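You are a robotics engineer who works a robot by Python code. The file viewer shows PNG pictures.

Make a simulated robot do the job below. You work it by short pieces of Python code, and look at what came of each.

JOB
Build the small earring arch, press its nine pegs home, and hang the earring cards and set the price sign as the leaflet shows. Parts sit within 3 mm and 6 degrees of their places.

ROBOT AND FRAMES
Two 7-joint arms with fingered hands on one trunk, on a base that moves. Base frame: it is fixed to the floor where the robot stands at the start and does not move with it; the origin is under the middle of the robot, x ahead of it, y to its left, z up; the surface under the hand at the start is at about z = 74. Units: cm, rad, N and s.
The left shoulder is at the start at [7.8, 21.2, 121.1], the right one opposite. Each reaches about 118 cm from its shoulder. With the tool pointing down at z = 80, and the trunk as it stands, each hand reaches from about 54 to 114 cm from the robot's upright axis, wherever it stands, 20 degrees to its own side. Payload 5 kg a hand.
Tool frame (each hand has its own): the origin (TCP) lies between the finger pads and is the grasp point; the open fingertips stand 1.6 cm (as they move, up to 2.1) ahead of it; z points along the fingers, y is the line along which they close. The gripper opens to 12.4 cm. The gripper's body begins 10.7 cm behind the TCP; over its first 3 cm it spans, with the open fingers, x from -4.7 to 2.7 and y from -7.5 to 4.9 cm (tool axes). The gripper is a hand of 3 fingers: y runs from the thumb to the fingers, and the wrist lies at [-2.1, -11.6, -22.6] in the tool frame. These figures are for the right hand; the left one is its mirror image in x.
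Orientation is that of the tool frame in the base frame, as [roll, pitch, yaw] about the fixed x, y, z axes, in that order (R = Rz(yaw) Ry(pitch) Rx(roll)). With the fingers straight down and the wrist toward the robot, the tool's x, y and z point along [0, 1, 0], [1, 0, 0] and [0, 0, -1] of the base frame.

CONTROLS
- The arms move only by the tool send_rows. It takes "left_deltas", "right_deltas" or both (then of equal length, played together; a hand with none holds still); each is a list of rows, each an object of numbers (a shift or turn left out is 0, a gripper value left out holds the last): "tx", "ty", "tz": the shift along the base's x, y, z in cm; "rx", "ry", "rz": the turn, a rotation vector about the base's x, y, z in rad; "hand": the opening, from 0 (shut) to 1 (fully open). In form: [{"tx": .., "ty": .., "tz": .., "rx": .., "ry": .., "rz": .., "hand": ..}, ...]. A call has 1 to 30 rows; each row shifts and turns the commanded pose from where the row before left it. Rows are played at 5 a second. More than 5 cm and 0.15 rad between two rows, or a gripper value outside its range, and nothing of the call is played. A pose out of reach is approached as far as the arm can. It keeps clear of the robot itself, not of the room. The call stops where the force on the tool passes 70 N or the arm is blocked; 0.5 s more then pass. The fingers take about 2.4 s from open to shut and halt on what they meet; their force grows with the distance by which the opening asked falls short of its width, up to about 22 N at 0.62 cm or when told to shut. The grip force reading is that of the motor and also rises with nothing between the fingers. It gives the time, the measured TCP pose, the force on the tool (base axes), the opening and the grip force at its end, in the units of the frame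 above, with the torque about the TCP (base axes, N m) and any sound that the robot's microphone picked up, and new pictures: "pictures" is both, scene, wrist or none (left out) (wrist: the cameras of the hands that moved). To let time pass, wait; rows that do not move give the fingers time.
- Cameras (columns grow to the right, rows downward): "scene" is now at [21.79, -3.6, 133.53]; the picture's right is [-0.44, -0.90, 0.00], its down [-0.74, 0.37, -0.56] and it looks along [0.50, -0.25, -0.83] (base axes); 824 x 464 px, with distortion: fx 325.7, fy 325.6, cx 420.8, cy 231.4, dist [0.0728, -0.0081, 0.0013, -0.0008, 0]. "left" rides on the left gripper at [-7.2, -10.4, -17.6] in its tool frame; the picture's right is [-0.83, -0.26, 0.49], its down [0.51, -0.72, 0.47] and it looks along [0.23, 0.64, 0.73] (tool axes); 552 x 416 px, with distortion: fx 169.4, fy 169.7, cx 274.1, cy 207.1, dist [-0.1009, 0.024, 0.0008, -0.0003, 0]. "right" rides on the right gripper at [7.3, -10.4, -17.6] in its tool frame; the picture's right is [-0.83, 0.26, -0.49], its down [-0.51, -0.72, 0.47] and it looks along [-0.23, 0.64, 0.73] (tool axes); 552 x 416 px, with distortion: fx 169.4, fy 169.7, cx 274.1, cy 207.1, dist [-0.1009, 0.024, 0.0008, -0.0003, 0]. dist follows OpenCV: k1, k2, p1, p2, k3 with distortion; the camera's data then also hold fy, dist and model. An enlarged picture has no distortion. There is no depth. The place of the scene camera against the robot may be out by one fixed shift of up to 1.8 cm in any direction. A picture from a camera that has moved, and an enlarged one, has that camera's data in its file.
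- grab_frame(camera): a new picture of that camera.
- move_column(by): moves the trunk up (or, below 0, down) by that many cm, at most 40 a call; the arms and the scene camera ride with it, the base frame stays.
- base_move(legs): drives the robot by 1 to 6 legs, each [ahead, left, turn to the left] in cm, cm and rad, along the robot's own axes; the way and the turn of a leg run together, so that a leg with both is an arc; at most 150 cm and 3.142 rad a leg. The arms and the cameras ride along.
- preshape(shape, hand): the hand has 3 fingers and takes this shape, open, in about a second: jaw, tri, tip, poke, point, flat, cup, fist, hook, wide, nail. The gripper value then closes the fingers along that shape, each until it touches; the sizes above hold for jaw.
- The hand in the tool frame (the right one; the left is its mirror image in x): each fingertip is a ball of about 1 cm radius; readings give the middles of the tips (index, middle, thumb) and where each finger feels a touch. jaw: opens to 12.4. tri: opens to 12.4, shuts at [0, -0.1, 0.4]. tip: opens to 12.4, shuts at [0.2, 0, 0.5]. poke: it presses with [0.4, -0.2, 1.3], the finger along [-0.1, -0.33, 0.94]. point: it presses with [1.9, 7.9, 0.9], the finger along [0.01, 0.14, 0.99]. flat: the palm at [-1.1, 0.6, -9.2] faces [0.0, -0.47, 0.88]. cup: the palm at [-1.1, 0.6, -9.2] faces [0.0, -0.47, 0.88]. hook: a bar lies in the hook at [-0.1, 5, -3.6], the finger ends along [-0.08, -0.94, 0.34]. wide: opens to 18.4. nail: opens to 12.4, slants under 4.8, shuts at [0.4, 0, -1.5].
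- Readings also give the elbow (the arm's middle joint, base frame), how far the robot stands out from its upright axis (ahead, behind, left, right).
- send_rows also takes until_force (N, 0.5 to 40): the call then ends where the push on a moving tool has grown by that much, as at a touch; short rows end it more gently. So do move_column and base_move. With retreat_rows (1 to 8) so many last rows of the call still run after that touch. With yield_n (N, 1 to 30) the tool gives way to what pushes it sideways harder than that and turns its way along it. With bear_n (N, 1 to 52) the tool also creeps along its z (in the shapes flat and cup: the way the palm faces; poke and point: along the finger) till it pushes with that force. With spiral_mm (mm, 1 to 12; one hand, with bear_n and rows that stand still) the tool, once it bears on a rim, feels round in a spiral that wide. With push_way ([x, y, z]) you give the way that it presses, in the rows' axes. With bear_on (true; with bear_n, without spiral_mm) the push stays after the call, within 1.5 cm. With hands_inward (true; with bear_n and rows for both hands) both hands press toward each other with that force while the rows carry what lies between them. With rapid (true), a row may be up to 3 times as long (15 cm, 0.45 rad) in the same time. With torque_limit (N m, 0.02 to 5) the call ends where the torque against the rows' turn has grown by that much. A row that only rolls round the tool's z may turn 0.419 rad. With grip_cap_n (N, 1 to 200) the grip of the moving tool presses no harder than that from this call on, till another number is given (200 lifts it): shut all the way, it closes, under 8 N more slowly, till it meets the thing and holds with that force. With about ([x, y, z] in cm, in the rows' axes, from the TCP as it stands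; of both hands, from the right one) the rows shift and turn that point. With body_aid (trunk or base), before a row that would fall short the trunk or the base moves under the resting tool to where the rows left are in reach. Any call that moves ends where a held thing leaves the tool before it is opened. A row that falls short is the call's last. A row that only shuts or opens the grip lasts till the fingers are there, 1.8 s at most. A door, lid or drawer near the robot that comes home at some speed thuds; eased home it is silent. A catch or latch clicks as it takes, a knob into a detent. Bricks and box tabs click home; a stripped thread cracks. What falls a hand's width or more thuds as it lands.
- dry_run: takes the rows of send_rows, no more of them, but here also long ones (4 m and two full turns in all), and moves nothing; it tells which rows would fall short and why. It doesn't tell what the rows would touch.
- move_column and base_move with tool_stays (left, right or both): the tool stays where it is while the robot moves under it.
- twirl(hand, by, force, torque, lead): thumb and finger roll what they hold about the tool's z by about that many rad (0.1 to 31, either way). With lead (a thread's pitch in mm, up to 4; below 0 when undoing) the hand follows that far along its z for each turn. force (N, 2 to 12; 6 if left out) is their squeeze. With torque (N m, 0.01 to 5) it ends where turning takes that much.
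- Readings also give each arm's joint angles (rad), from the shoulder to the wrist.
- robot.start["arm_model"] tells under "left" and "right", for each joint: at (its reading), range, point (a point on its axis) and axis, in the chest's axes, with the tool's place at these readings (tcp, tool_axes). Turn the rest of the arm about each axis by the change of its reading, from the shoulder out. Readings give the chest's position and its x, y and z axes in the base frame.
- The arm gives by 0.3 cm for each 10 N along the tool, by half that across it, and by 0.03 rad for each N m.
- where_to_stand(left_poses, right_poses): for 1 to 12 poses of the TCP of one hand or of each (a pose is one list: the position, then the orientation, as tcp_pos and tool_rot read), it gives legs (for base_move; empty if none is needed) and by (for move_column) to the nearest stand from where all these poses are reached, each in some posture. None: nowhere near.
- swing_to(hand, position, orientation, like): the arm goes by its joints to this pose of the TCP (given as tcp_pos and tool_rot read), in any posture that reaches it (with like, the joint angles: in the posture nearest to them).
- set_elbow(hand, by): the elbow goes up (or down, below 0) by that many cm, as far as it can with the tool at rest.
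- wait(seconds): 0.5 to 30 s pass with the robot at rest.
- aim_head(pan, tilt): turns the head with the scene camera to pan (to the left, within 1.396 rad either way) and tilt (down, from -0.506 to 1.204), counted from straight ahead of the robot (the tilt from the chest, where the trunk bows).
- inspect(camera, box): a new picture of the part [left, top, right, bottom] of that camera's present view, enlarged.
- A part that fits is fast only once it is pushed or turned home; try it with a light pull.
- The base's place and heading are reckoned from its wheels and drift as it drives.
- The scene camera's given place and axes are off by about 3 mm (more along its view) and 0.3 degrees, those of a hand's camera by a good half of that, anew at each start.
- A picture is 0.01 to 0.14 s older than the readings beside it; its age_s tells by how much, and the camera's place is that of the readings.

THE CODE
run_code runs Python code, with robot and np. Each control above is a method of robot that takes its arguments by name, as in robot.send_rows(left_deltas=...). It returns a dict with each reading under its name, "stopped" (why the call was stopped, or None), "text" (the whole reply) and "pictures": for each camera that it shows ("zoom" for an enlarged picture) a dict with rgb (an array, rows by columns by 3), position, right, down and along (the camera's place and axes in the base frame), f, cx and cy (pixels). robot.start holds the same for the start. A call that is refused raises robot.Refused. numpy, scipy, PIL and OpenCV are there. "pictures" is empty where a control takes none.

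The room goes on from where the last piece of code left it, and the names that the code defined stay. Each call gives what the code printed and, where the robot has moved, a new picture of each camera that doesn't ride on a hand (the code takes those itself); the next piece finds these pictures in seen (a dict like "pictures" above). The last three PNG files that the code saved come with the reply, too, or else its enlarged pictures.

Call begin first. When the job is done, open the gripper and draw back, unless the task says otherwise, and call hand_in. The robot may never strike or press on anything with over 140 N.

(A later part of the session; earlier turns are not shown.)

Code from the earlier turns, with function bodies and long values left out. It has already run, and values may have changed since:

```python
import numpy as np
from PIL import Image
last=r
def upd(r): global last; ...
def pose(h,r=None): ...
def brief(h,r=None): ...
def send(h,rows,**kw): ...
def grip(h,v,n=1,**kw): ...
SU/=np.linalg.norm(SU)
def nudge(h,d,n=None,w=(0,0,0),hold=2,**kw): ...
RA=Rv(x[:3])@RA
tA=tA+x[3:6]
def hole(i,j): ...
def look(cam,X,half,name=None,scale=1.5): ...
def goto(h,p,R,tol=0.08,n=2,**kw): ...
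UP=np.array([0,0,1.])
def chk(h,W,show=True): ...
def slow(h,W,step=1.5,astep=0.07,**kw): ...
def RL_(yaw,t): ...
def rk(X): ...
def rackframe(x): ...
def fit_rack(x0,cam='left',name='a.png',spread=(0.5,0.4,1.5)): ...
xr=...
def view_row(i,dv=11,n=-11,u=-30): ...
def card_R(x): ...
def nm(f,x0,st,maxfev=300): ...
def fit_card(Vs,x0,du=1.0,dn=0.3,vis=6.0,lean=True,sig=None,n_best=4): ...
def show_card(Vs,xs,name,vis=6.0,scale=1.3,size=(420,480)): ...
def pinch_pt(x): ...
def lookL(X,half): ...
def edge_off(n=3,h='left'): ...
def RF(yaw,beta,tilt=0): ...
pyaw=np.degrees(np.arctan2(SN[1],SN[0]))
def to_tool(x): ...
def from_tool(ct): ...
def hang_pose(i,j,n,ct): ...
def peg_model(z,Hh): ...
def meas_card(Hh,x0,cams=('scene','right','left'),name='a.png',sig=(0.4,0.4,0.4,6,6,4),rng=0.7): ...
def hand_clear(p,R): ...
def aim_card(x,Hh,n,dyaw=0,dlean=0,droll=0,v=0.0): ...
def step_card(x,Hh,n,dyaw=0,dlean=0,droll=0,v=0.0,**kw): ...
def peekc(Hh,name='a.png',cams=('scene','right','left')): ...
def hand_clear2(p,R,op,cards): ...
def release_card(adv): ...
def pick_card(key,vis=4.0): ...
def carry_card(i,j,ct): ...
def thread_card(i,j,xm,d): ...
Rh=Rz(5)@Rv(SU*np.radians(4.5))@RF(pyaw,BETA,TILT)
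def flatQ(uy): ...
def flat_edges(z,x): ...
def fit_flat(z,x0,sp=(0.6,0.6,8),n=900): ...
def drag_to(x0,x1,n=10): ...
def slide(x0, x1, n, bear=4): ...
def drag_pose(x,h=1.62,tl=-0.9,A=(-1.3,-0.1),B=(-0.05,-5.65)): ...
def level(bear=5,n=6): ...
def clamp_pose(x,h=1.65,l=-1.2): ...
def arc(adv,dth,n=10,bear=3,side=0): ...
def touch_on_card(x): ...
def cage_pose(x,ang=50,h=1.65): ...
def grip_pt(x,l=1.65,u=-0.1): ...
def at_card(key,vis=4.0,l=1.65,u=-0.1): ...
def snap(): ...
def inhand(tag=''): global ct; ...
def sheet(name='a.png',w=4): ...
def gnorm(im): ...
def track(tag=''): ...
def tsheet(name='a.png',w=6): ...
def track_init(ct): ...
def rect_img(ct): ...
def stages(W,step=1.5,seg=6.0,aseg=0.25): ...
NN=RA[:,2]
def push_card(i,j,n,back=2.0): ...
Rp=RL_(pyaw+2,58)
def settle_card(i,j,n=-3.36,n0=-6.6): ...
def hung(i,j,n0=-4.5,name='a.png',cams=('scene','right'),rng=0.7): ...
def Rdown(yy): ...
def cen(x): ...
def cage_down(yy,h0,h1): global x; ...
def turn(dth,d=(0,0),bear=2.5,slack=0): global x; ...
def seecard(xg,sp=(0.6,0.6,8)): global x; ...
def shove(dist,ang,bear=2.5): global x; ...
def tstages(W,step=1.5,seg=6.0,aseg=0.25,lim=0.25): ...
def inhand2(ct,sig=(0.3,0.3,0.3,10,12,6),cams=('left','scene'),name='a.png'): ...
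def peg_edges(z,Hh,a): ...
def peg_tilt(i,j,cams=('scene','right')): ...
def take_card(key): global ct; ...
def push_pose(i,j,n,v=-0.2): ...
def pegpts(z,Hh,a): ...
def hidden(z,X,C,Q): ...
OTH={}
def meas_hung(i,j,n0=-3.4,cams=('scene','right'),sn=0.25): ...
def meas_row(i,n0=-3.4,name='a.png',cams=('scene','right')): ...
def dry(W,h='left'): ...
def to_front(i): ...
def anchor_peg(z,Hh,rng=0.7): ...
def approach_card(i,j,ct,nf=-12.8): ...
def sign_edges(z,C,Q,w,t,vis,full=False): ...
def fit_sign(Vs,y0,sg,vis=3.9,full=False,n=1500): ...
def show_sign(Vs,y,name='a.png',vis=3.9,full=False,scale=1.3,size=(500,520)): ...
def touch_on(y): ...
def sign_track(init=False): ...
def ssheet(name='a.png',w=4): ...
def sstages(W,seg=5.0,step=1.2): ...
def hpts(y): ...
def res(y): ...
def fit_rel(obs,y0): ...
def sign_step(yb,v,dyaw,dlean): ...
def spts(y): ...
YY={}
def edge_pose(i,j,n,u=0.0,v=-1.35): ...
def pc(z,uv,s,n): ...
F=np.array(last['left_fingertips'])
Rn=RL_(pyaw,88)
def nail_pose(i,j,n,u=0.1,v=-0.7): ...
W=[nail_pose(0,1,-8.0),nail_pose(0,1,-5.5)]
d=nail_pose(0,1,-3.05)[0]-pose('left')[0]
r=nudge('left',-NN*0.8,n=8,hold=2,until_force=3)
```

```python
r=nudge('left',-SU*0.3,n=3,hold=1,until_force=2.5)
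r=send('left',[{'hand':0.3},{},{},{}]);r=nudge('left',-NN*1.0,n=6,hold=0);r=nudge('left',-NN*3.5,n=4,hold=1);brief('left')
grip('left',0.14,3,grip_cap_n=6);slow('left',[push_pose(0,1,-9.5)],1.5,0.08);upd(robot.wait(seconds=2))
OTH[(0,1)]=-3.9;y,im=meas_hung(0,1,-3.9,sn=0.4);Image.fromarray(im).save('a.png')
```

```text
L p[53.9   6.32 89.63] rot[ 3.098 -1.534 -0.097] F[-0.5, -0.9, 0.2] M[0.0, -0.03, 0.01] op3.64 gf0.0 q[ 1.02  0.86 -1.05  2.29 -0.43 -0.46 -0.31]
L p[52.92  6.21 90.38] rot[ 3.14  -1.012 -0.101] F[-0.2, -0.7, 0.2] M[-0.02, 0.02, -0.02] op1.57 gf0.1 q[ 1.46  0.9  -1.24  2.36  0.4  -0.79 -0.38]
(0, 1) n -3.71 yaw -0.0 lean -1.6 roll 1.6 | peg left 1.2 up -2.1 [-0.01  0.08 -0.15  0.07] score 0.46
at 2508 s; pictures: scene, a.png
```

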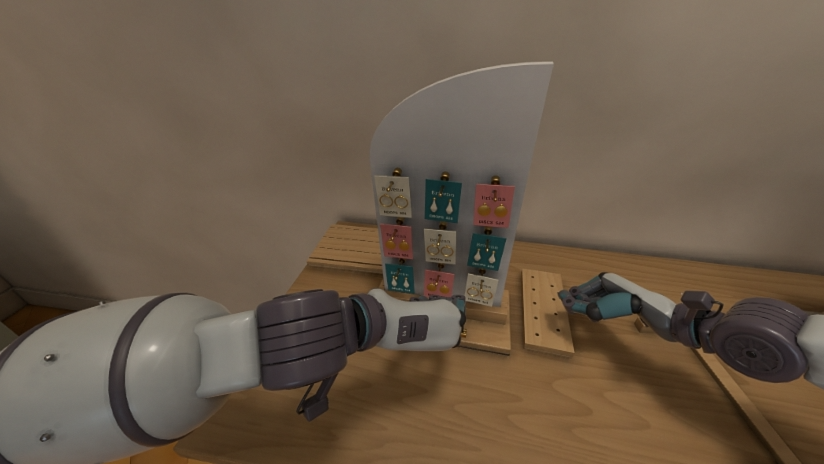

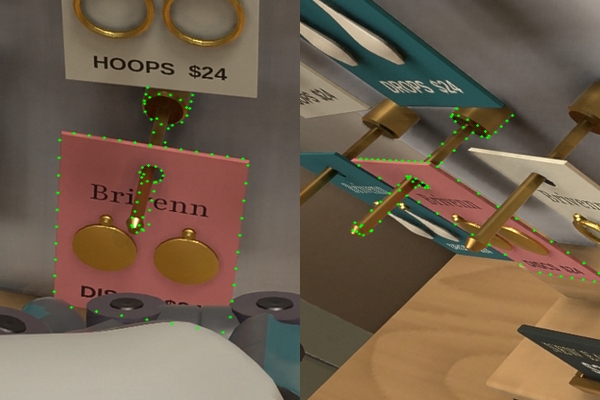

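```python
def fine_push(i,j,target=-3.47,ncur=-3.7,maxit=4):
    goto('left',*push_pose(i,j,-9.0),step=0.8)
    D=(push_pose(i,j,min(ncur,target-0.15))[0]-pose('left')[0])@NN
    for k in range(maxit):
        nudge('left',NN*(D-1.5),n=5,hold=0,until_force=2.5);nudge('left',NN*1.5,n=10,hold=3,until_force=2.5);assert not last['stopped'];nudge('left',-NN*D,n=6,hold=3)
        y,im=meas_hung(i,j,(ncur+target)/2,sn=0.25);Image.fromarray(im).save('a.png');e=target-y[0]
        if e<0.07: break
        D+=e*0.9;ncur=y[0]
    OTH[(i,j)]=y[0];return y
OTH[(0,1)]=-3.6;y=fine_push(0,1,-3.47,-3.71)
```

```text
(0, 1) n -3.61 yaw 0.0 lean -1.8 roll 0.9 | peg left 1.9 up -1.9 [-0.03  0.15 -0.18  0.13] score 0.46
(0, 1) n -3.61 yaw -0.1 lean -1.3 roll 0.8 | peg left 2.0 up -2.1 [-0.01  0.12 -0.18  0.1 ] score 0.46
(0, 1) n -3.49 yaw -0.1 lean -1.5 roll 0.7 | peg left 1.9 up -2.0 [-0.02  0.13 -0.16  0.12] score 0.46
at 2530 s; pictures: scene, a.png
```

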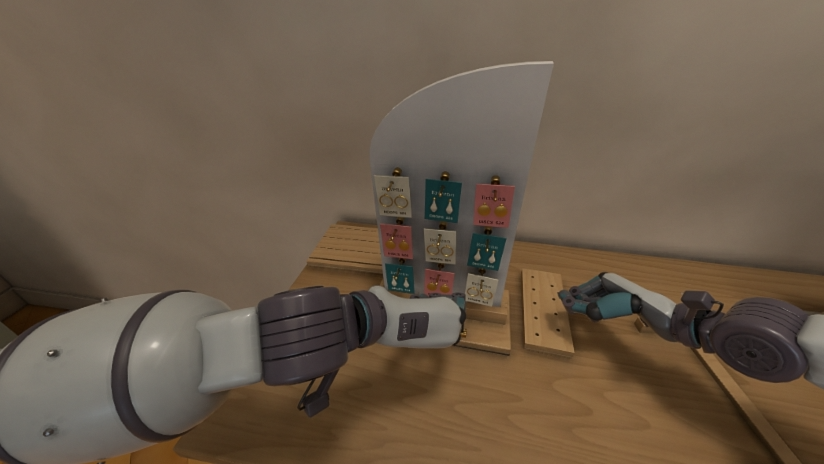

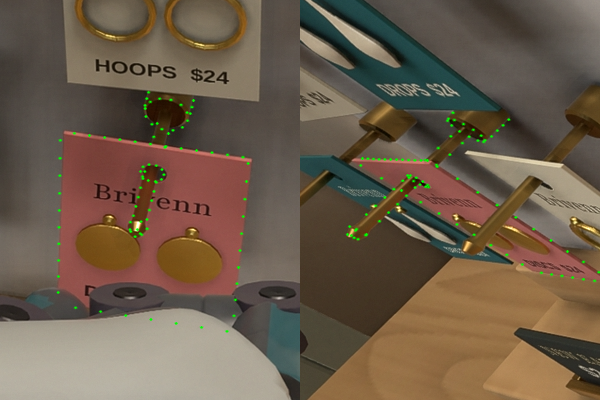

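```python
def draw_card(i,j,ncur,u=0.05):
    grip('left',0.31,5,grip_cap_n=1.5)
    slow('left',[nail_pose(i,j,-8.5,u),nail_pose(i,j,-5.5,u)],1.5,0.08);goto('left',*nail_pose(i,j,-5.0,u),step=0.5)
    d=nail_pose(i,j,ncur+0.2,u)[0]-pose('left')[0];r=nudge('left',d,n=14,hold=3,until_force=2.5)
    for hv,c in ((0.26,1.5),(0.215,1.5),(0.215,2.0)):
        r=send('left',[{'hand':hv},{},{},{},{}],grip_cap_n=c);print(hv,r['left_opening'],r['left_grip_force'],r.get('left_touch'))
    r=nudge('left',-NN*0.75,n=8,hold=2,until_force=3);brief('left');peekc(hole(i,j),'b.png')
def let_go(i,j):
    r=send('left',[{'hand':0.3},{},{},{}]);r=nudge('left',-NN*1.0,n=6,hold=0);r=nudge('left',-NN*3.0,n=4,hold=1)
    grip('left',0.14,3,grip_cap_n=6);slow('left',[push_pose(i,j,-9.3)],1.5,0.08);upd(robot.wait(seconds=2))
    OTH[(i,j)]=-3.7;y,im=meas_hung(i,j,-3.7,sn=0.4);Image.fromarray(im).save('a.png');return y
slow('left',[push_pose(0,2,-9.3)],2,0.1);draw_card(0,2,-3.34,0.0)
```

```text
L p[51.62 -1.19 90.43] rot[-3.14  -1.012 -0.102] F[-0.5, -0.1, -0.4] M[-0.02, -0.03, -0.02] op1.57 gf0.1 q[ 1.46  0.7  -1.26  2.34  0.32 -0.95 -0.33]
L p[56.16 -1.69 89.63] rot[-3.092 -1.534 -0.179] F[0.6, 0.2, 0.8] M[0.02, 0.01, -0.01] op3.5 gf0.1 q[ 1.18  0.69 -1.2   2.21 -0.42 -0.59 -0.32]
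0.26 3.54 1.3 None
0.215 3.54 1.5 None
0.215 3.42 1.6 [[0.61, 2.73, 1.55], None, [0.71, -2.86, 1.52]]
L p[57.61 -1.99 90.06] rot[-2.994 -1.543 -0.286] F[0.0, 0.3, -0.2] M[0.0, -0.02, 0.0] op3.42 gf2.2 q[ 1.2   0.68 -1.2   2.17 -0.41 -0.57 -0.31] left_touch:[[0.62, 2.72, 1.46], None, [0.82, -2.8, 1.51]]
at 2545 s; pictures: scene, b.png
```

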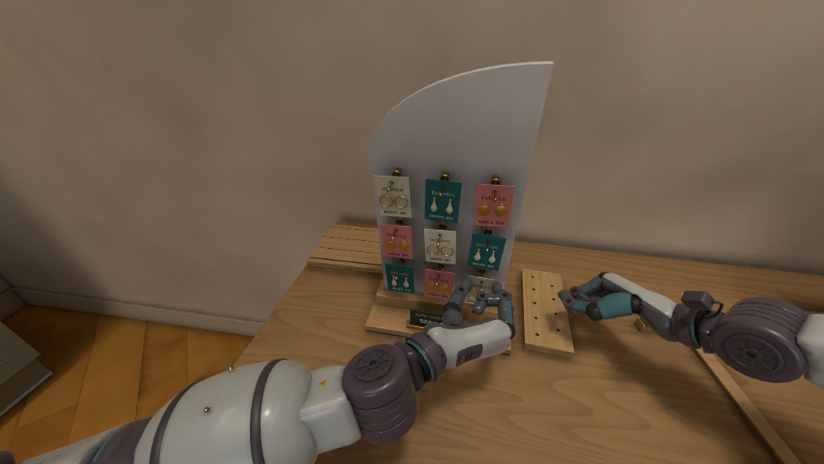

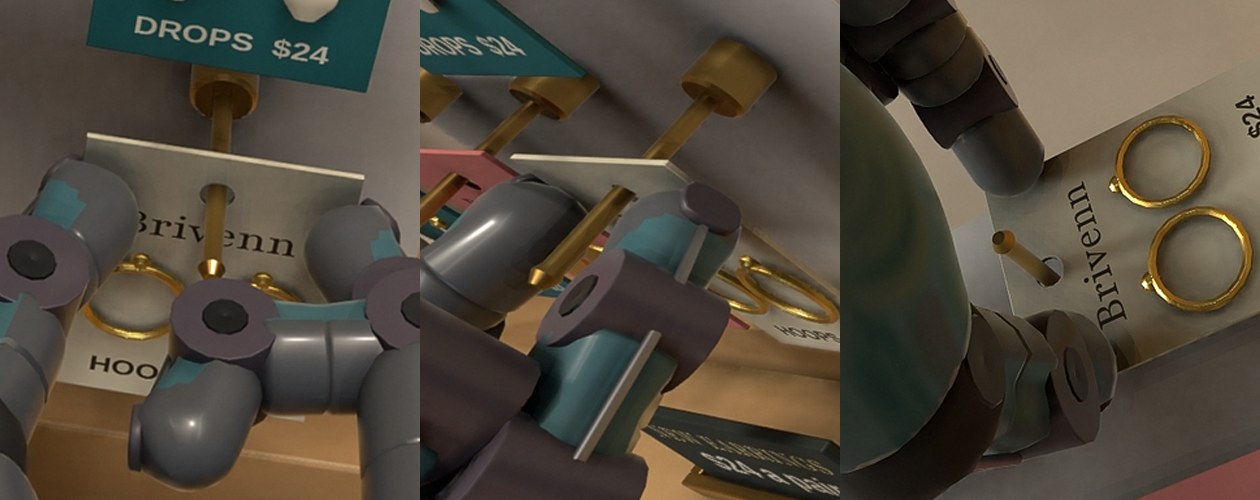

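```python
y=let_go(0,2)
if y[0]<-3.55: y=fine_push(0,2,-3.47,y[0])
```

```text
L p[52.03 -1.47 90.4 ] rot[ 3.132 -1.011 -0.09 ] F[0.1, 0.0, -0.7] M[0.02, -0.04, 0.0] op1.66 gf0.1 q[ 1.46  0.7  -1.27  2.33  0.31 -0.94 -0.32]
(0, 2) n -3.71 yaw 0.5 lean -1.7 roll -0.1 | peg left 0.8 up -2.1 [ 0.04  0.16 -0.17  0.11] score 0.54
(0, 2) n -3.72 yaw 0.4 lean -1.6 roll -0.1 | peg left 0.4 up -2.1 [-0.    0.16 -0.17  0.1 ] score 0.52
(0, 2) n -3.50 yaw -0.3 lean -1.9 roll 0.5 | peg left 0.4 up -2.6 [ 0.02  0.09 -0.14  0.04] score 0.52
at 2569 s; pictures: scene, a.png
```

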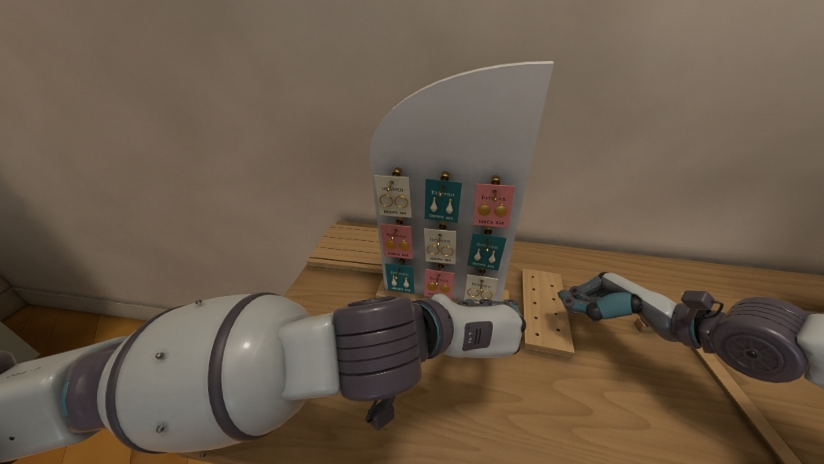

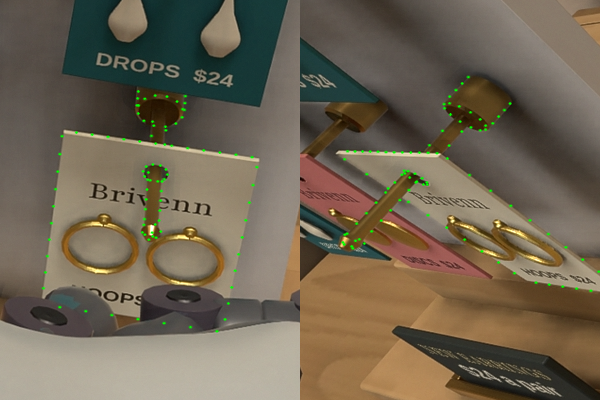

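```python
slow('left',[push_pose(0,0,-9.3)],2,0.1);draw_card(0,0,-3.31,0.0)
```

```text
L p[54.02 14.24 90.61] rot[-3.139 -1.011 -0.102] F[0.6, 0.5, -1.2] M[-0.04, 0.02, 0.02] op1.66 gf0.1 q[ 1.48  1.09 -1.25  2.36  0.51 -0.61 -0.44]
L p[58.04 13.62 89.6 ] rot[-3.067 -1.535 -0.219] F[-0.7, 0.2, 0.8] M[-0.01, 0.01, 0.0] op3.87 gf0.1 q[ 0.97  0.97 -0.91  2.22 -0.37 -0.27 -0.27]
0.26 3.11 1.3 [[0.56, 2.6, 1.55], None, [0.57, -2.8, 1.37]]
0.215 3.08 1.6 [[0.64, 2.57, 1.54], None, [0.64, -2.76, 1.3]]
0.215 3.05 1.4 [[0.64, 2.52, 1.51], None, [0.57, -2.82, 1.34]]
L p[59.71 13.37 89.83] rot[-3.104 -1.536 -0.173] F[0.1, -0.3, 0.3] M[-0.01, 0.0, -0.01] op3.05 gf2.0 q[ 1.01  0.95 -0.92  2.19 -0.35 -0.27 -0.28] left_touch:[[0.58, 2.57, 1.44], None, [0.43, -2.85, 1.5]]
at 2586 s; pictures: scene, b.png
```

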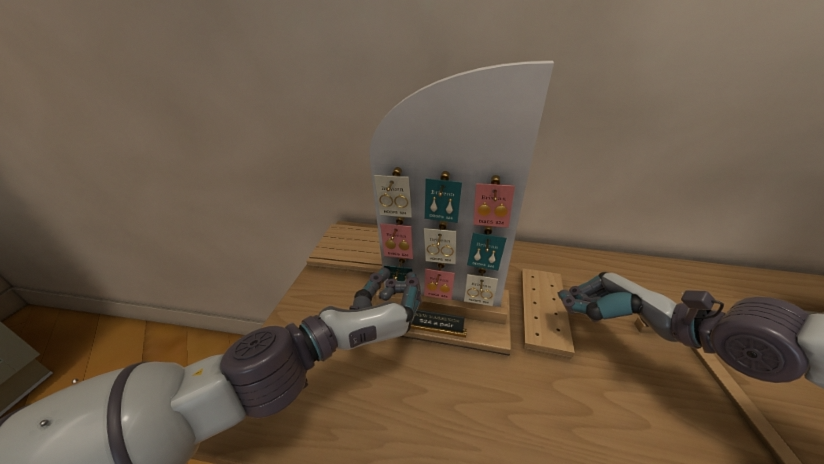

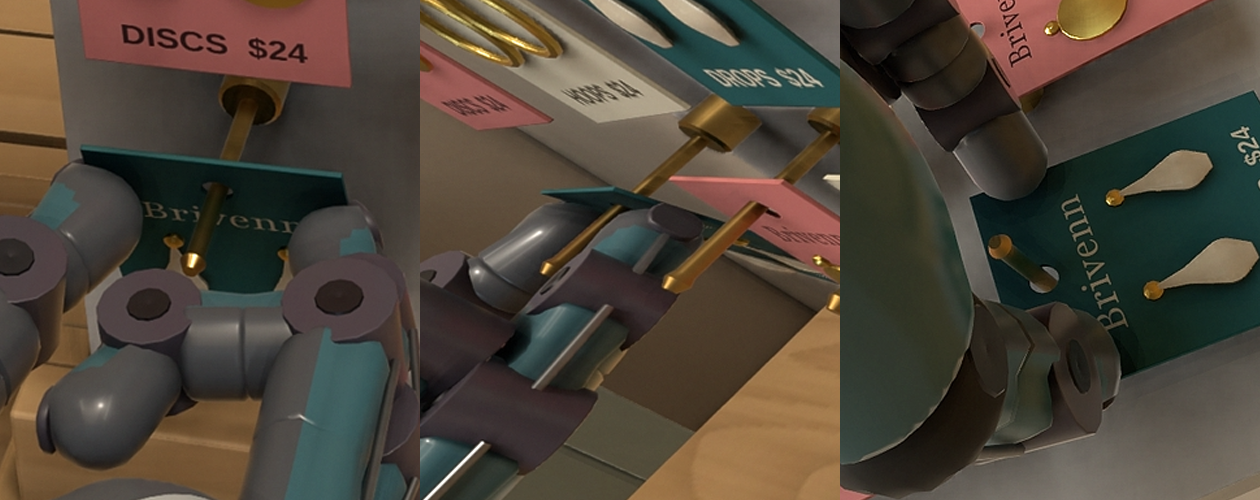

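```python
y=let_go(0,0)
if y[0]<-3.55 or abs(y[1])>3: y=fine_push(0,0,-3.47,y[0])
slow('left',[(push_pose(0,0,-9.5)[0]+SU*9+UP*5,Rp)],2.5,0.1)
YY[0]=meas_row(0,-3.48,'b.png')
slow('right',[view_row(1,7,-10,-33)],2.5,0.1);YY[1]=meas_row(1,-3.4,'c.png')
```

```text
L p[54.01 14.23 90.56] rot[ 3.131 -1.015 -0.09 ] F[-0.1, -0.3, -0.3] M[0.01, 0.02, 0.02] op1.69 gf0.1 q[ 1.49  1.1  -1.26  2.36  0.5  -0.59 -0.42]
(0, 0) n -3.60 yaw -1.5 lean -1.5 roll -0.3 | peg left 0.7 up -1.5 [-0.01  0.13 -0.21  0.12] score 0.48
(0, 0) n -3.59 yaw -1.3 lean -1.7 roll -0.2 | peg left 1.1 up -1.7 [ 0.03  0.11 -0.23  0.11] score 0.47
(0, 0) n -3.49 yaw -0.5 lean -1.7 roll 0.1 | peg left 0.8 up -1.5 [ 0.01  0.11 -0.22  0.12] score 0.47
L p[55.02 23.46 95.53] rot[-3.135 -1.013 -0.105] F[-0.3, 0.2, 0.3] M[0.01, 0.02, -0.02] op1.69 gf0.2 q[ 1.65  1.32 -1.32  2.34  0.88 -0.43 -0.69]
(0, 0) n -3.48 yaw -1.4 lean -2.1 roll -0.2 | peg left 0.2 up -1.8 [-0.05  0.09 -0.18  0.1 ] score 0.53
(0, 1) n -3.49 yaw 0.3 lean -1.8 roll 0.9 | peg left 2.3 up -3.1 [ 0.04  0.06 -0.16  0.07] score 0.5
(0, 2) n -3.49 yaw -0.2 lean -1.7 roll 0.4 | peg left 0.5 up -2.6 [ 0.03  0.07 -0.11  0.04] score 0.57
R p[ 59.67 -18.1   89.72] rot[-3.085 -0.869  1.448] F[-0.5, -0.5, -0.2] M[-0.01, 0.01, -0.02] op11.89 gf0.1 q[ 2.14  1.28 -1.95  1.98  1.53 -0.24  1.02]
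(1, 0) n -3.41 yaw 0.3 lean -1.7 roll -0.6 | peg left 0.6 up -1.3 [-0.09  0.19 -0.14  0.24] score 0.51
(1, 1) n -3.27 yaw 0.5 lean -1.8 roll -1.4 | peg left 0.1 up -2.2 [-0.15  0.2  -0.19  0.27] score 0.52
(1, 2) n -3.39 yaw -0.8 lean -1.8 roll 2.3 | peg left -1.0 up -2.4 [0.03 0.11 0.01 0.13] score 0.47
at 2612 s; pictures: scene, a.png, b.png, c.png
```

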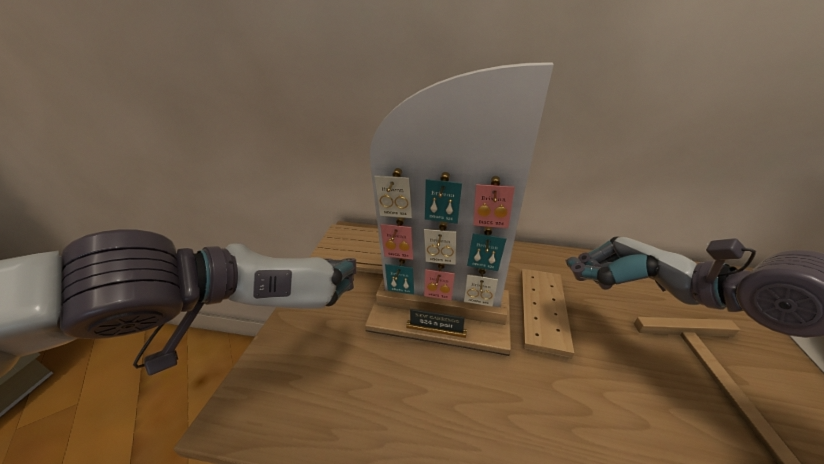

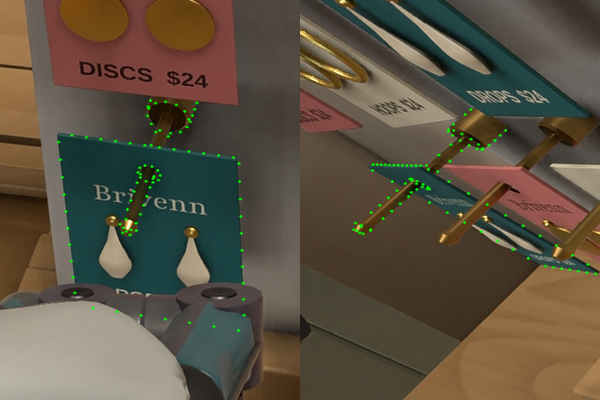

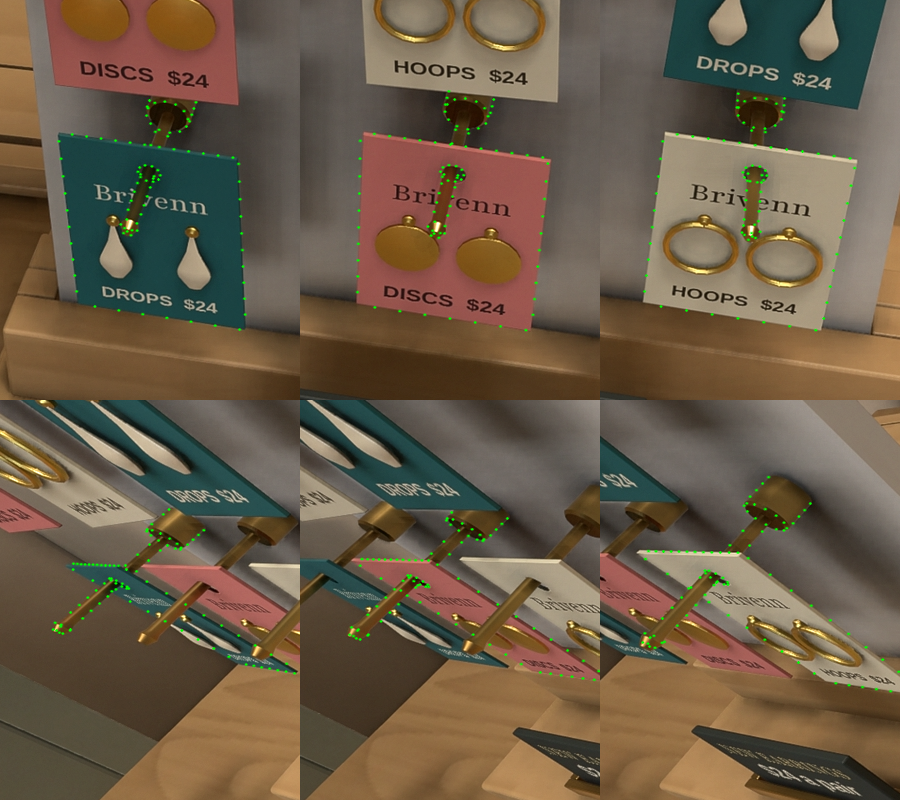

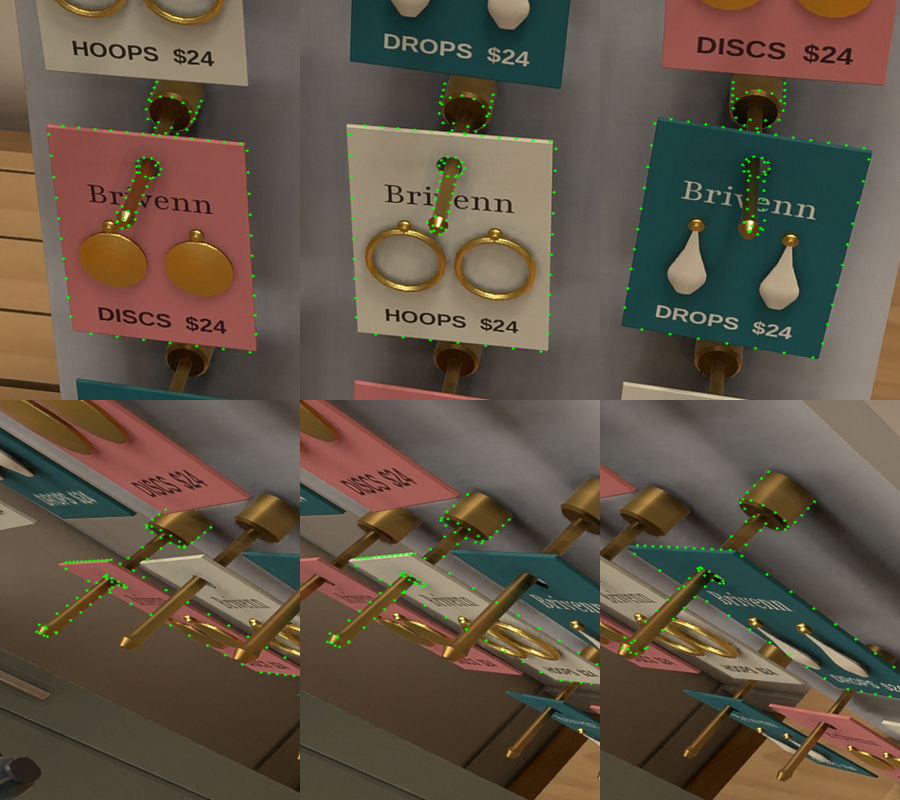

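```python
slow('left',[push_pose(1,0,-9.5),push_pose(1,1,-9.3)],2,0.1);draw_card(1,1,-3.3,0.05)
```

```text
L p[ 52.77   6.28 100.01] rot[-3.133 -1.014 -0.111] F[0.6, 0.3, -0.2] M[0.03, -0.01, 0.01] op1.7 gf0.0 q[ 1.71  0.91 -1.27  2.42  0.6  -0.88 -0.32]
L p[56.8   5.86 99.28] rot[ 3.047 -1.536 -0.041] F[-0.5, -0.8, 0.5] M[-0.06, -0.05, 0.01] op3.69 gf0.1 q[ 1.35  0.9  -1.18  2.35 -0.21 -0.58 -0.28]
0.26 2.81 0.9 [[0.08, 2.72, 1.63], None, [0.65, -2.72, 1.42]]
0.215 3.01 2.1 [[0.06, 2.64, 1.46], None, [0.54, -2.68, 1.44]]
0.215 2.8 1.7 [[0.13, 2.72, 1.64], None, [0.44, -2.71, 1.23]]
L p[58.54  5.77 99.16] rot[-3.005 -1.534 -0.273] F[0.5, -0.4, -0.3] M[0.02, 0.01, -0.03] op2.79 gf2.9 q[ 1.38  0.88 -1.18  2.31 -0.18 -0.57 -0.3 ] left_touch:[[0.09, 2.58, 1.65], None, [0.45, -2.66, 1.36]]
at 2630 s; pictures: scene, b.png
```

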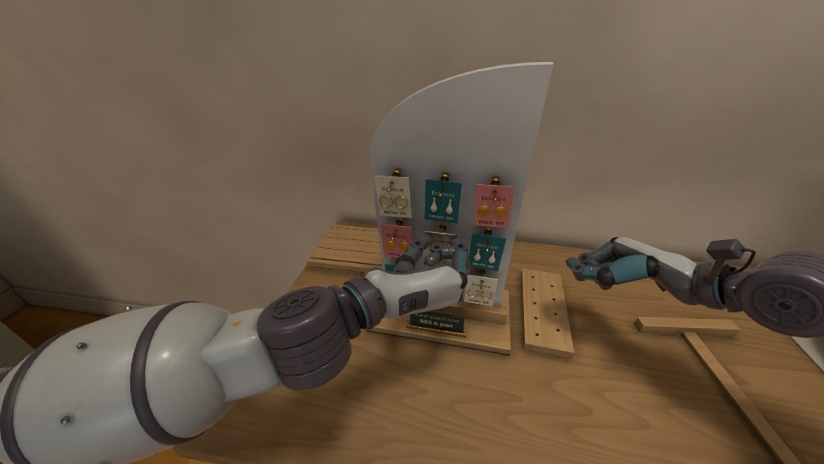

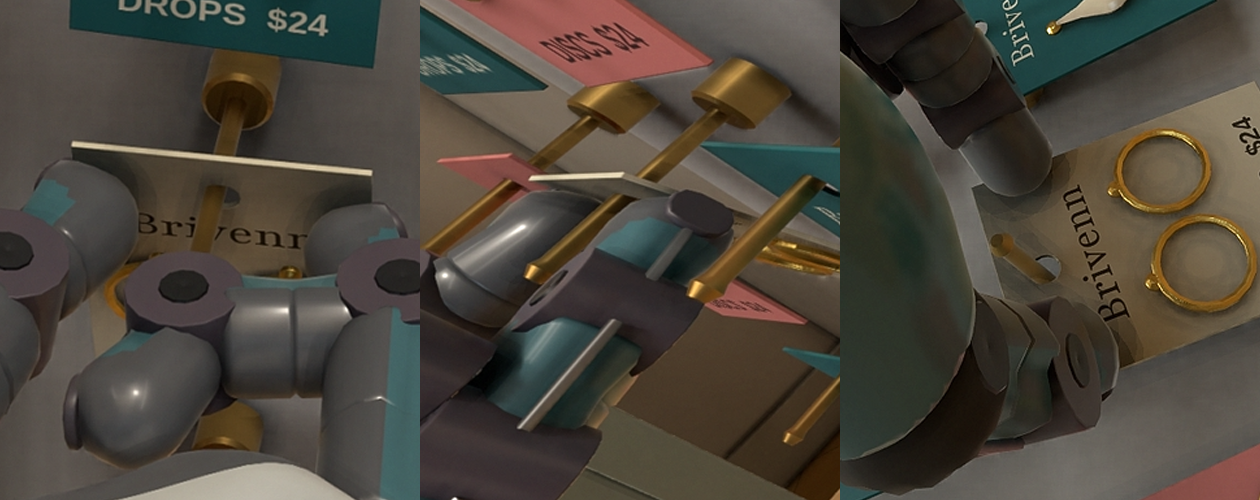

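```python
y=let_go(1,1)
if y[0]<-3.53 or abs(y[1])>3: y=fine_push(1,1,-3.45,y[0])
slow('left',[push_pose(1,0,-9.5),(push_pose(1,0,-9.5)[0]+SU*9,Rp)],2.5,0.1)
YY[1]=meas_row(1,-3.43,'b.png')
slow('right',[view_row(2,7,-10,-33)],2.5,0.1);YY[2]=meas_row(2,-3.5,'c.png')
```

```text
L p[ 52.64   6.44 100.18] rot[ 3.139 -1.011 -0.103] F[-0.5, 0.9, 0.4] M[0.03, -0.03, 0.01] op1.8 gf0.0 q[ 1.71  0.92 -1.26  2.42  0.61 -0.87 -0.33]
(1, 1) n -3.68 yaw 0.1 lean -2.1 roll 0.4 | peg left 0.1 up -2.1 [-0.06  0.1  -0.06  0.01] score 0.49
(1, 1) n -3.47 yaw -0.3 lean -1.2 roll 0.9 | peg left 0.1 up -2.6 [-0.04  0.08 -0.09 -0.01] score 0.47
L p[ 54.85  23.14 100.14] rot[-3.134 -1.013 -0.111] F[0.0, 0.0, 0.3] M[0.02, -0.03, 0.0] op1.8 gf0.1 q[ 1.77  1.33 -1.33  2.37  1.02 -0.48 -0.74]
(1, 0) n -3.42 yaw 0.5 lean -1.8 roll -0.6 | peg left 0.2 up -2.0 [-0.09  0.13 -0.13  0.04] score 0.51
(1, 1) n -3.46 yaw -0.4 lean -1.3 roll 0.9 | peg left 0.2 up -2.2 [-0.02  0.11 -0.05  0.02] score 0.55
(1, 2) n -3.39 yaw -0.8 lean -1.8 roll 2.1 | peg left -1.5 up -2.1 [-0.01  0.12  0.01 -0.05] score 0.48
R p[ 59.43 -18.26  99.07] rot[-3.082 -0.881  1.435] F[-0.1, 1.0, -0.6] M[-0.04, 0.01, 0.04] op11.89 gf0.2 q[ 2.26  1.33 -1.88  2.03  1.62 -0.4   1.03]
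(2, 0) n -3.65 yaw -0.1 lean -1.9 roll -1.5 | peg left 1.3 up -2.6 [-0.07  0.11 -0.14  0.15] score 0.51
(2, 1) n -3.39 yaw -0.2 lean -1.6 roll 0.9 | peg left 0.3 up -3.4 [-0.01  0.15 -0.19  0.2 ] score 0.48
(2, 2) n -3.57 yaw -0.3 lean -1.8 roll -1.9 | peg left 0.6 up -2.4 [-0.03  0.12 -0.09  0.15] score 0.51
at 2651 s; pictures: scene, a.png, b.png, c.png
```

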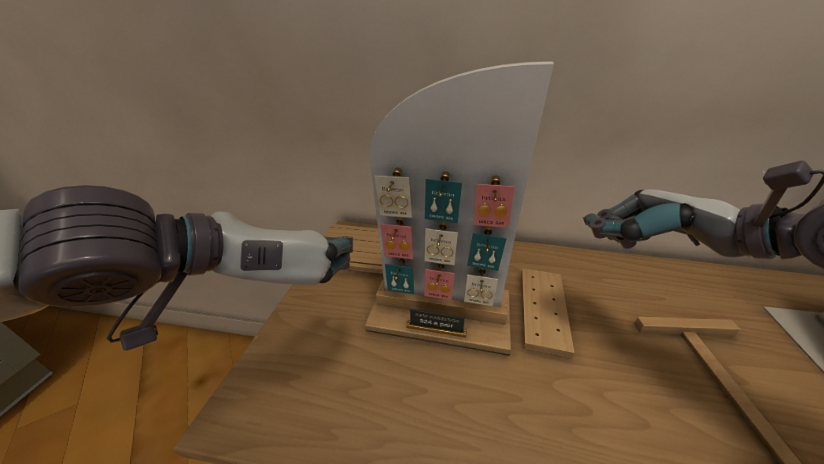

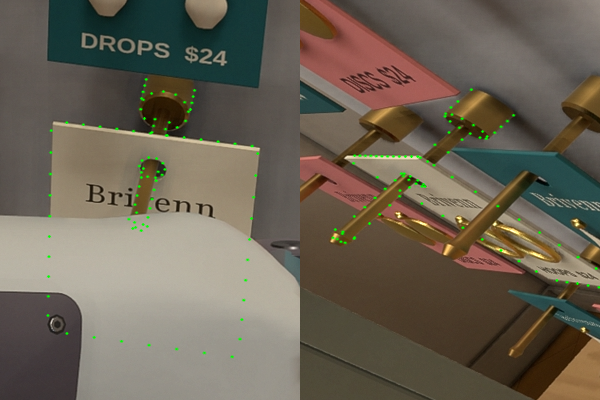

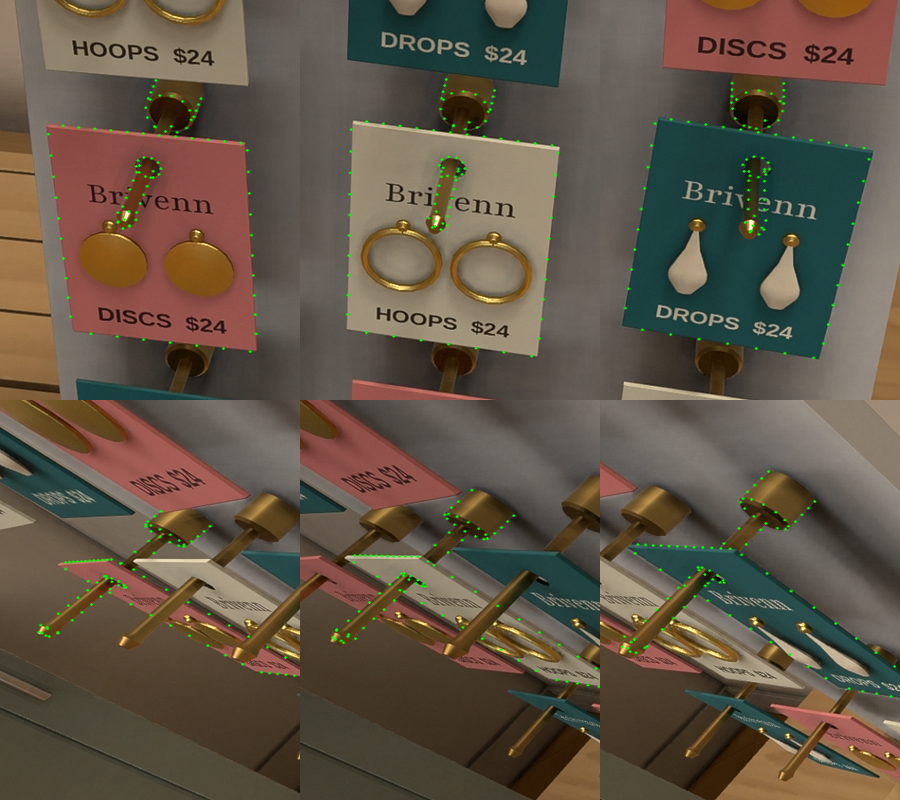

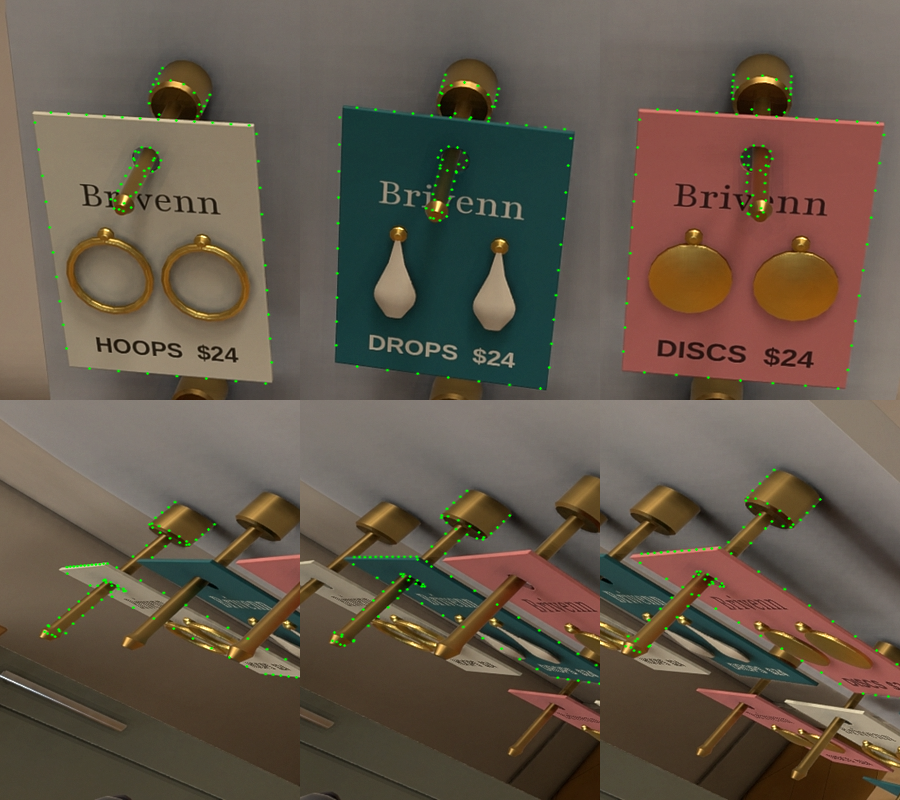

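```python
def fine_push(i,j,target=-3.47,ncur=-3.7,maxit=4,off=0.0):
    goto('left',*push_pose(i,j,-9.0),step=0.8)
    D=(push_pose(i,j,min(ncur,target-0.15)+off)[0]-pose('left')[0])@NN
    for k in range(maxit):
        nudge('left',NN*(D-1.5),n=5,hold=0,until_force=2.5);nudge('left',NN*1.5,n=10,hold=3,until_force=2.5);assert not last['stopped'];nudge('left',-NN*D,n=6,hold=3)
        nudge('left',SU*5-UP*2,n=4,hold=2);y,im=meas_hung(i,j,(ncur+target)/2,sn=0.25);Image.fromarray(im).save('a.png');e=target-y[0]
        if e<0.07: break
        nudge('left',-SU*5+UP*2,n=4,hold=2);D+=min(e*0.9,0.15);ncur=y[0]
    OTH[(i,j)]=y[0];return y
slow('left',[(push_pose(2,0,-9.5)[0]+SU*9,Rp),push_pose(2,0,-9.3)],2.5,0.1)
y=fine_push(2,0,-3.47,-3.62,off=-0.1)
```

```text
L p[ 53.45  14.28 109.38] rot[ 3.138 -1.016 -0.102] F[-0.1, 0.4, 0.4] M[-0.01, 0.0, 0.01] op1.8 gf0.1 q[ 1.92  1.12 -1.23  2.42  0.99 -0.77 -0.5 ]
(2, 0) n -3.50 yaw -0.2 lean -1.4 roll -1.9 | peg left 2.4 up -1.9 [-0.03  0.13 -0.09  0.23] score 0.49
at 2663 s; pictures: scene, a.png
```

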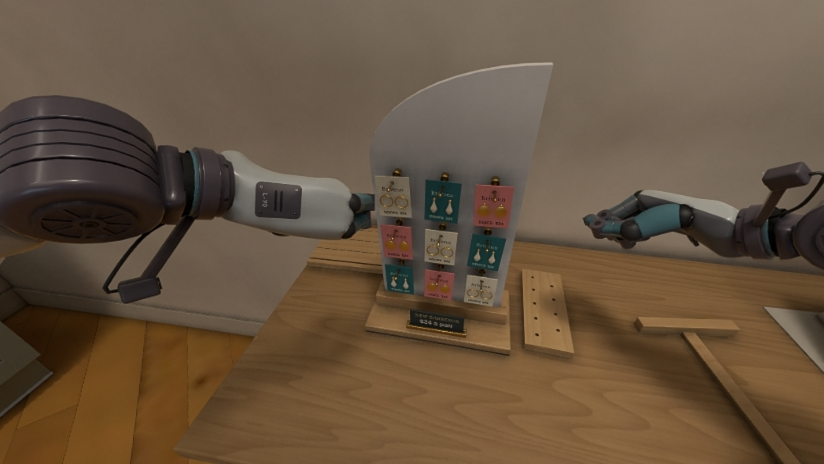

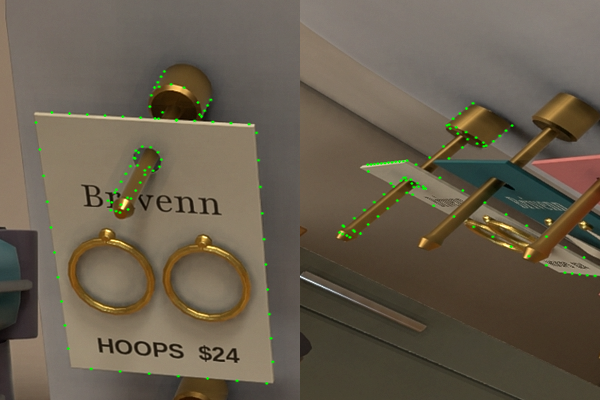

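```python
FL,ru,rn=rackframe(xr);print(FL,ru,rn,RA.T@(FL-tA),RA.T@(FL-ru*25.6-tA))
Rk=RF(np.degrees(np.arctan2(rn[1],rn[0])),50,0);print(Rk.round(2))
def rack_pose(xr,gap):
    FL,ru,rn=rackframe(xr);return FL+rn*8.35+ru*(1.26+gap)+UP*1.6-Rk@np.array([0,-0.05,0.45]),Rk
W=[(tA+RA@[24,24,-12],Rh),(np.array([74,40,94.]),Rk),(rack_pose(xr,2)[0]+UP*5,Rk),rack_pose(xr,2),rack_pose([12,0,0],0),rack_pose([0,0,0],0)];chk('left',W)
```

```text
[78.692 39.671 74.   ] [0.108 0.994 0.   ] [ 0.994 -0.108  0.   ] [36.284 -2.475  9.708] [10.694 -2.519 10.417]
[[ 0.07  0.99 -0.08]
 [ 0.64 -0.11 -0.76]
 [-0.77 -0.   -0.64]]
[ 1.63  1.47 -1.21  2.18  1.4  -0.45  1.15] 0.0 {'panel': (8.3, 'pip'), 'pegs': (3.9, 'pip', 6)}
[ 1.58  1.09 -1.05  1.4   2.11 -0.81  0.14] 0.0 {}
[ 1.66  0.62 -0.99  0.5   2.18 -1.05 -0.36] 0.0 {'wall': (6.5, 'pip'), 'table': (7.7, 'pip')}
[ 1.7   0.47 -0.96  0.16  2.2  -1.13 -0.56] 0.004 {'wall': (6.5, 'pip'), 'table': (3.5, 'pip')}
[ 1.55  0.61 -1.07  0.85  2.1  -0.76 -0.14] 0.0 {'wall': (5.8, 'pip'), 'table': (1.9, 'pip')}
[ 1.57  0.58 -1.2   1.03  1.98 -0.57  0.11] 0.0 {'wall': (5.6, 'pip'), 'table': (1.9, 'pip'), 'panel': (9.7, 'cam')}
at 2663 s; pictures: none, as the robot has not moved
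```

```python
Rk=RF(np.degrees(np.arctan2(rn[1],rn[0])),33,0)
def rack_pose(xr,gap):
    FL,ru,rn=rackframe(xr);return FL+rn*8.35+ru*(1.12+gap)+UP*1.7-Rk@np.array([0,-0.05,0.45]),Rk
W=[(tA+RA@[25,28,-11],Rk),(np.array([76,38,94.]),Rk),(rack_pose(xr,0)[0]+UP*7,Rk)];chk('left',W+[rack_pose(xr,1.5),rack_pose([12,0,0],0),rack_pose([0,0,0],0)])
slow('left',[(push_pose(2,0,-10)[0]+SU*12,Rp)]+W[:1],3,0.1);grip('left',0.55,3);slow('left',W[1:],3,0.1)
xr1,z=fit_rack(xr,'scene','a.png',spread=(0.3,0.3,0.7));zl=look('left',FL-ru*20-rn*2,90,'b.png',1.6)
```

```text
[ 1.82  1.37 -1.17  2.1   1.57 -0.86  0.83] 0.0 {'panel': (7.4, 'pip'), 'pegs': (3.7, 'pip', 6)}
[ 1.75  1.05 -1.19  1.46  1.73 -0.84  0.35] 0.0 {}
[ 1.7   0.75 -1.13  0.89  1.85 -0.86 -0.05] 0.0 {'wall': (6.4, 'pip'), 'table': (10.0, 'pip')}
[ 1.63  0.68 -1.09  0.73  1.91 -0.85 -0.22] 0.0 {'wall': (6.4, 'pip'), 'table': (3.5, 'pip')}
[ 1.64  0.67 -1.23  1.02  1.72 -0.67  0.17] 0.0 {'wall': (5.7, 'pip'), 'table': (2.9, 'pip')}
[ 1.68  0.59 -1.34  1.15  1.49 -0.59  0.51] 0.0 {'wall': (5.6, 'pip'), 'table': (2.9, 'pip'), 'panel': (6.6, 'cam'), 'pegs': (10.1, 'cam', 0)}
L p[ 56.18  31.21 104.25] rot[3.138 0.575 1.459] F[0.6, -0.5, 0.1] M[-0.01, -0.01, 0.0] op1.8 gf0.0 q[ 1.91  1.37 -1.26  2.1   1.58 -0.85  0.84]
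L p[87.22 40.31 83.16] rot[-3.139  0.579  1.469] F[-0.8, -0.1, 0.6] M[0.01, 0.0, 0.0] op6.68 gf0.1 q[ 1.73  0.76 -1.2   0.9   1.9  -0.84 -0.04]
rack [25.75 -0.29  0.07] 0.55
at 2674 s; pictures: scene, a.png, b.png
```

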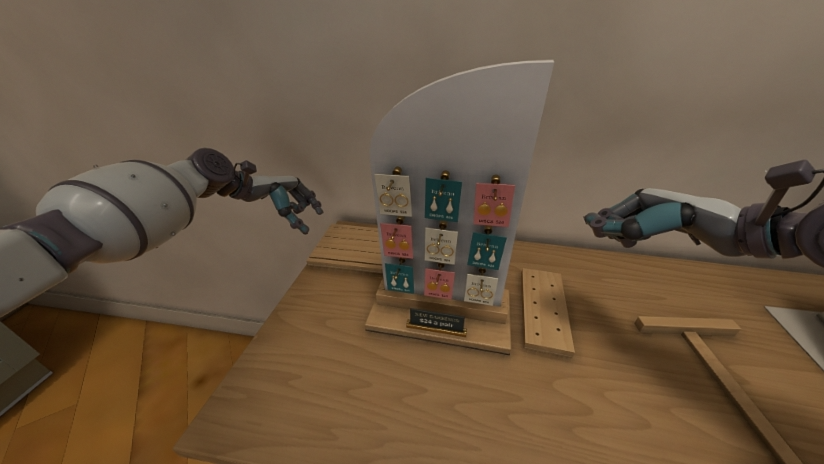

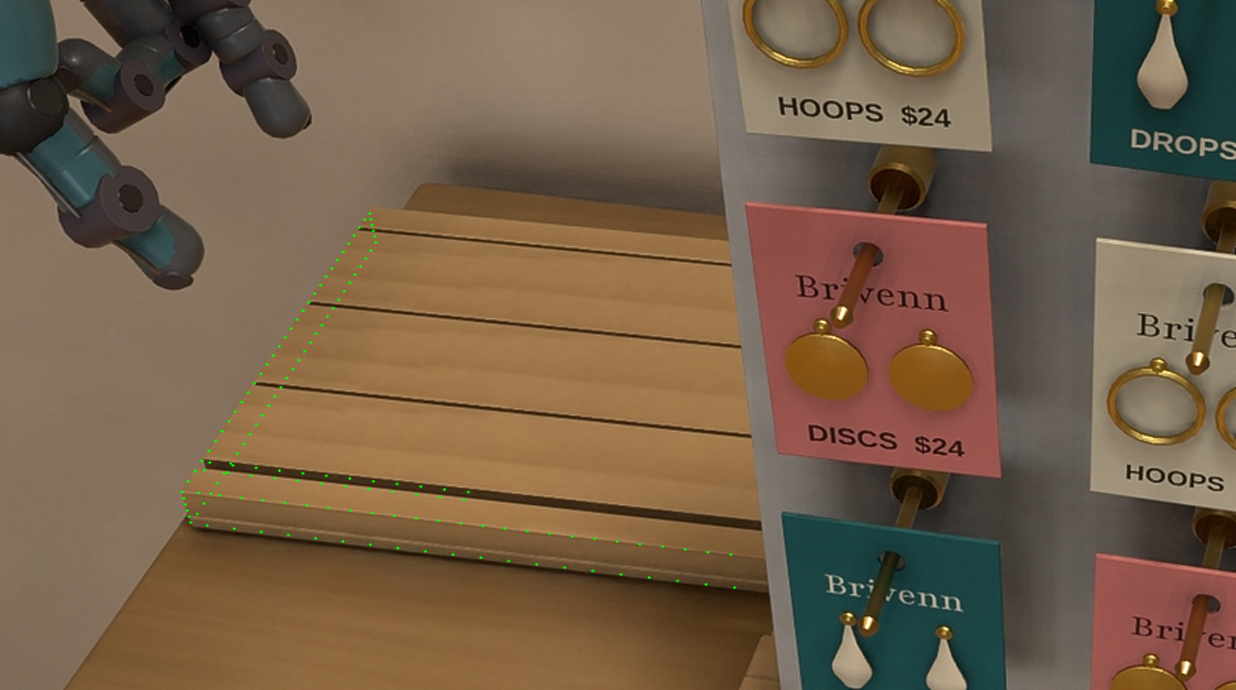

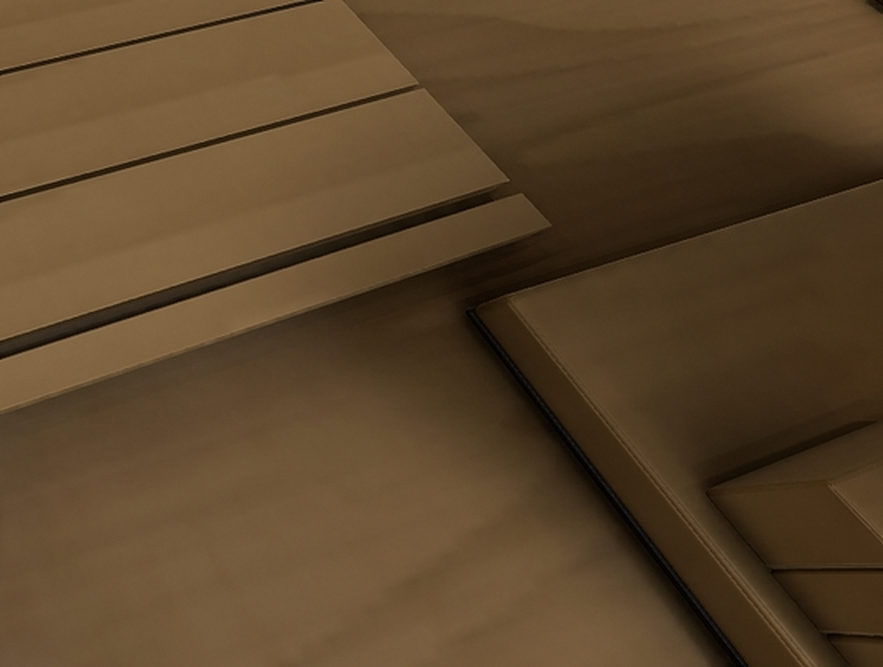

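```python
xr=xr1.copy();p,R=rack_pose(xr,1.6);slow('left',[(p+UP*5,R)],2,0.1);goto('left',p,R,step=0.7,until_force=2.5);brief('left');assert not last['stopped']
FL,ru,rn=rackframe([0,0,0])
r=nudge('left',-ru*9.6+rn*0.15,n=24,hold=1,until_force=8);brief('left')
xr,z=fit_rack(xr-[8,0,0],'scene','a.png',spread=(0.4,0.3,1.0));FLc=rackframe(xr)[0];zl=look('left',FLc-ru*18-rn*0,110,'b.png',1.5)
```

```text
L p[87.78 42.24 80.95] rot[-3.138  0.579  1.459] F[1.3, -0.2, -0.6] M[0.0, 0.02, 0.01] op6.68 gf0.1 q[ 1.71  0.72 -1.18  0.79  1.95 -0.87 -0.16]
L p[87.57 42.36 76.05] rot[3.138 0.575 1.464] F[-0.1, -0.1, 0.0] M[0.01, 0.02, 0.03] op6.68 gf0.0 q[ 1.65  0.68 -1.13  0.72  1.96 -0.84 -0.24]
L p[86.72 32.87 76.12] rot[3.137 0.571 1.463] F[0.9, 3.1, -0.2] M[0.03, -0.08, -0.02] op6.84 gf0.1 q[ 1.66  0.7  -1.25  0.96  1.84 -0.7   0.03] left_touch:[[-0.35, 4.73, 1.63], None, [-0.56, -5.0, 1.5]]
rack [18.03 -0.14  0.59] 0.52
at 2682 s; pictures: scene, a.png, b.png
```

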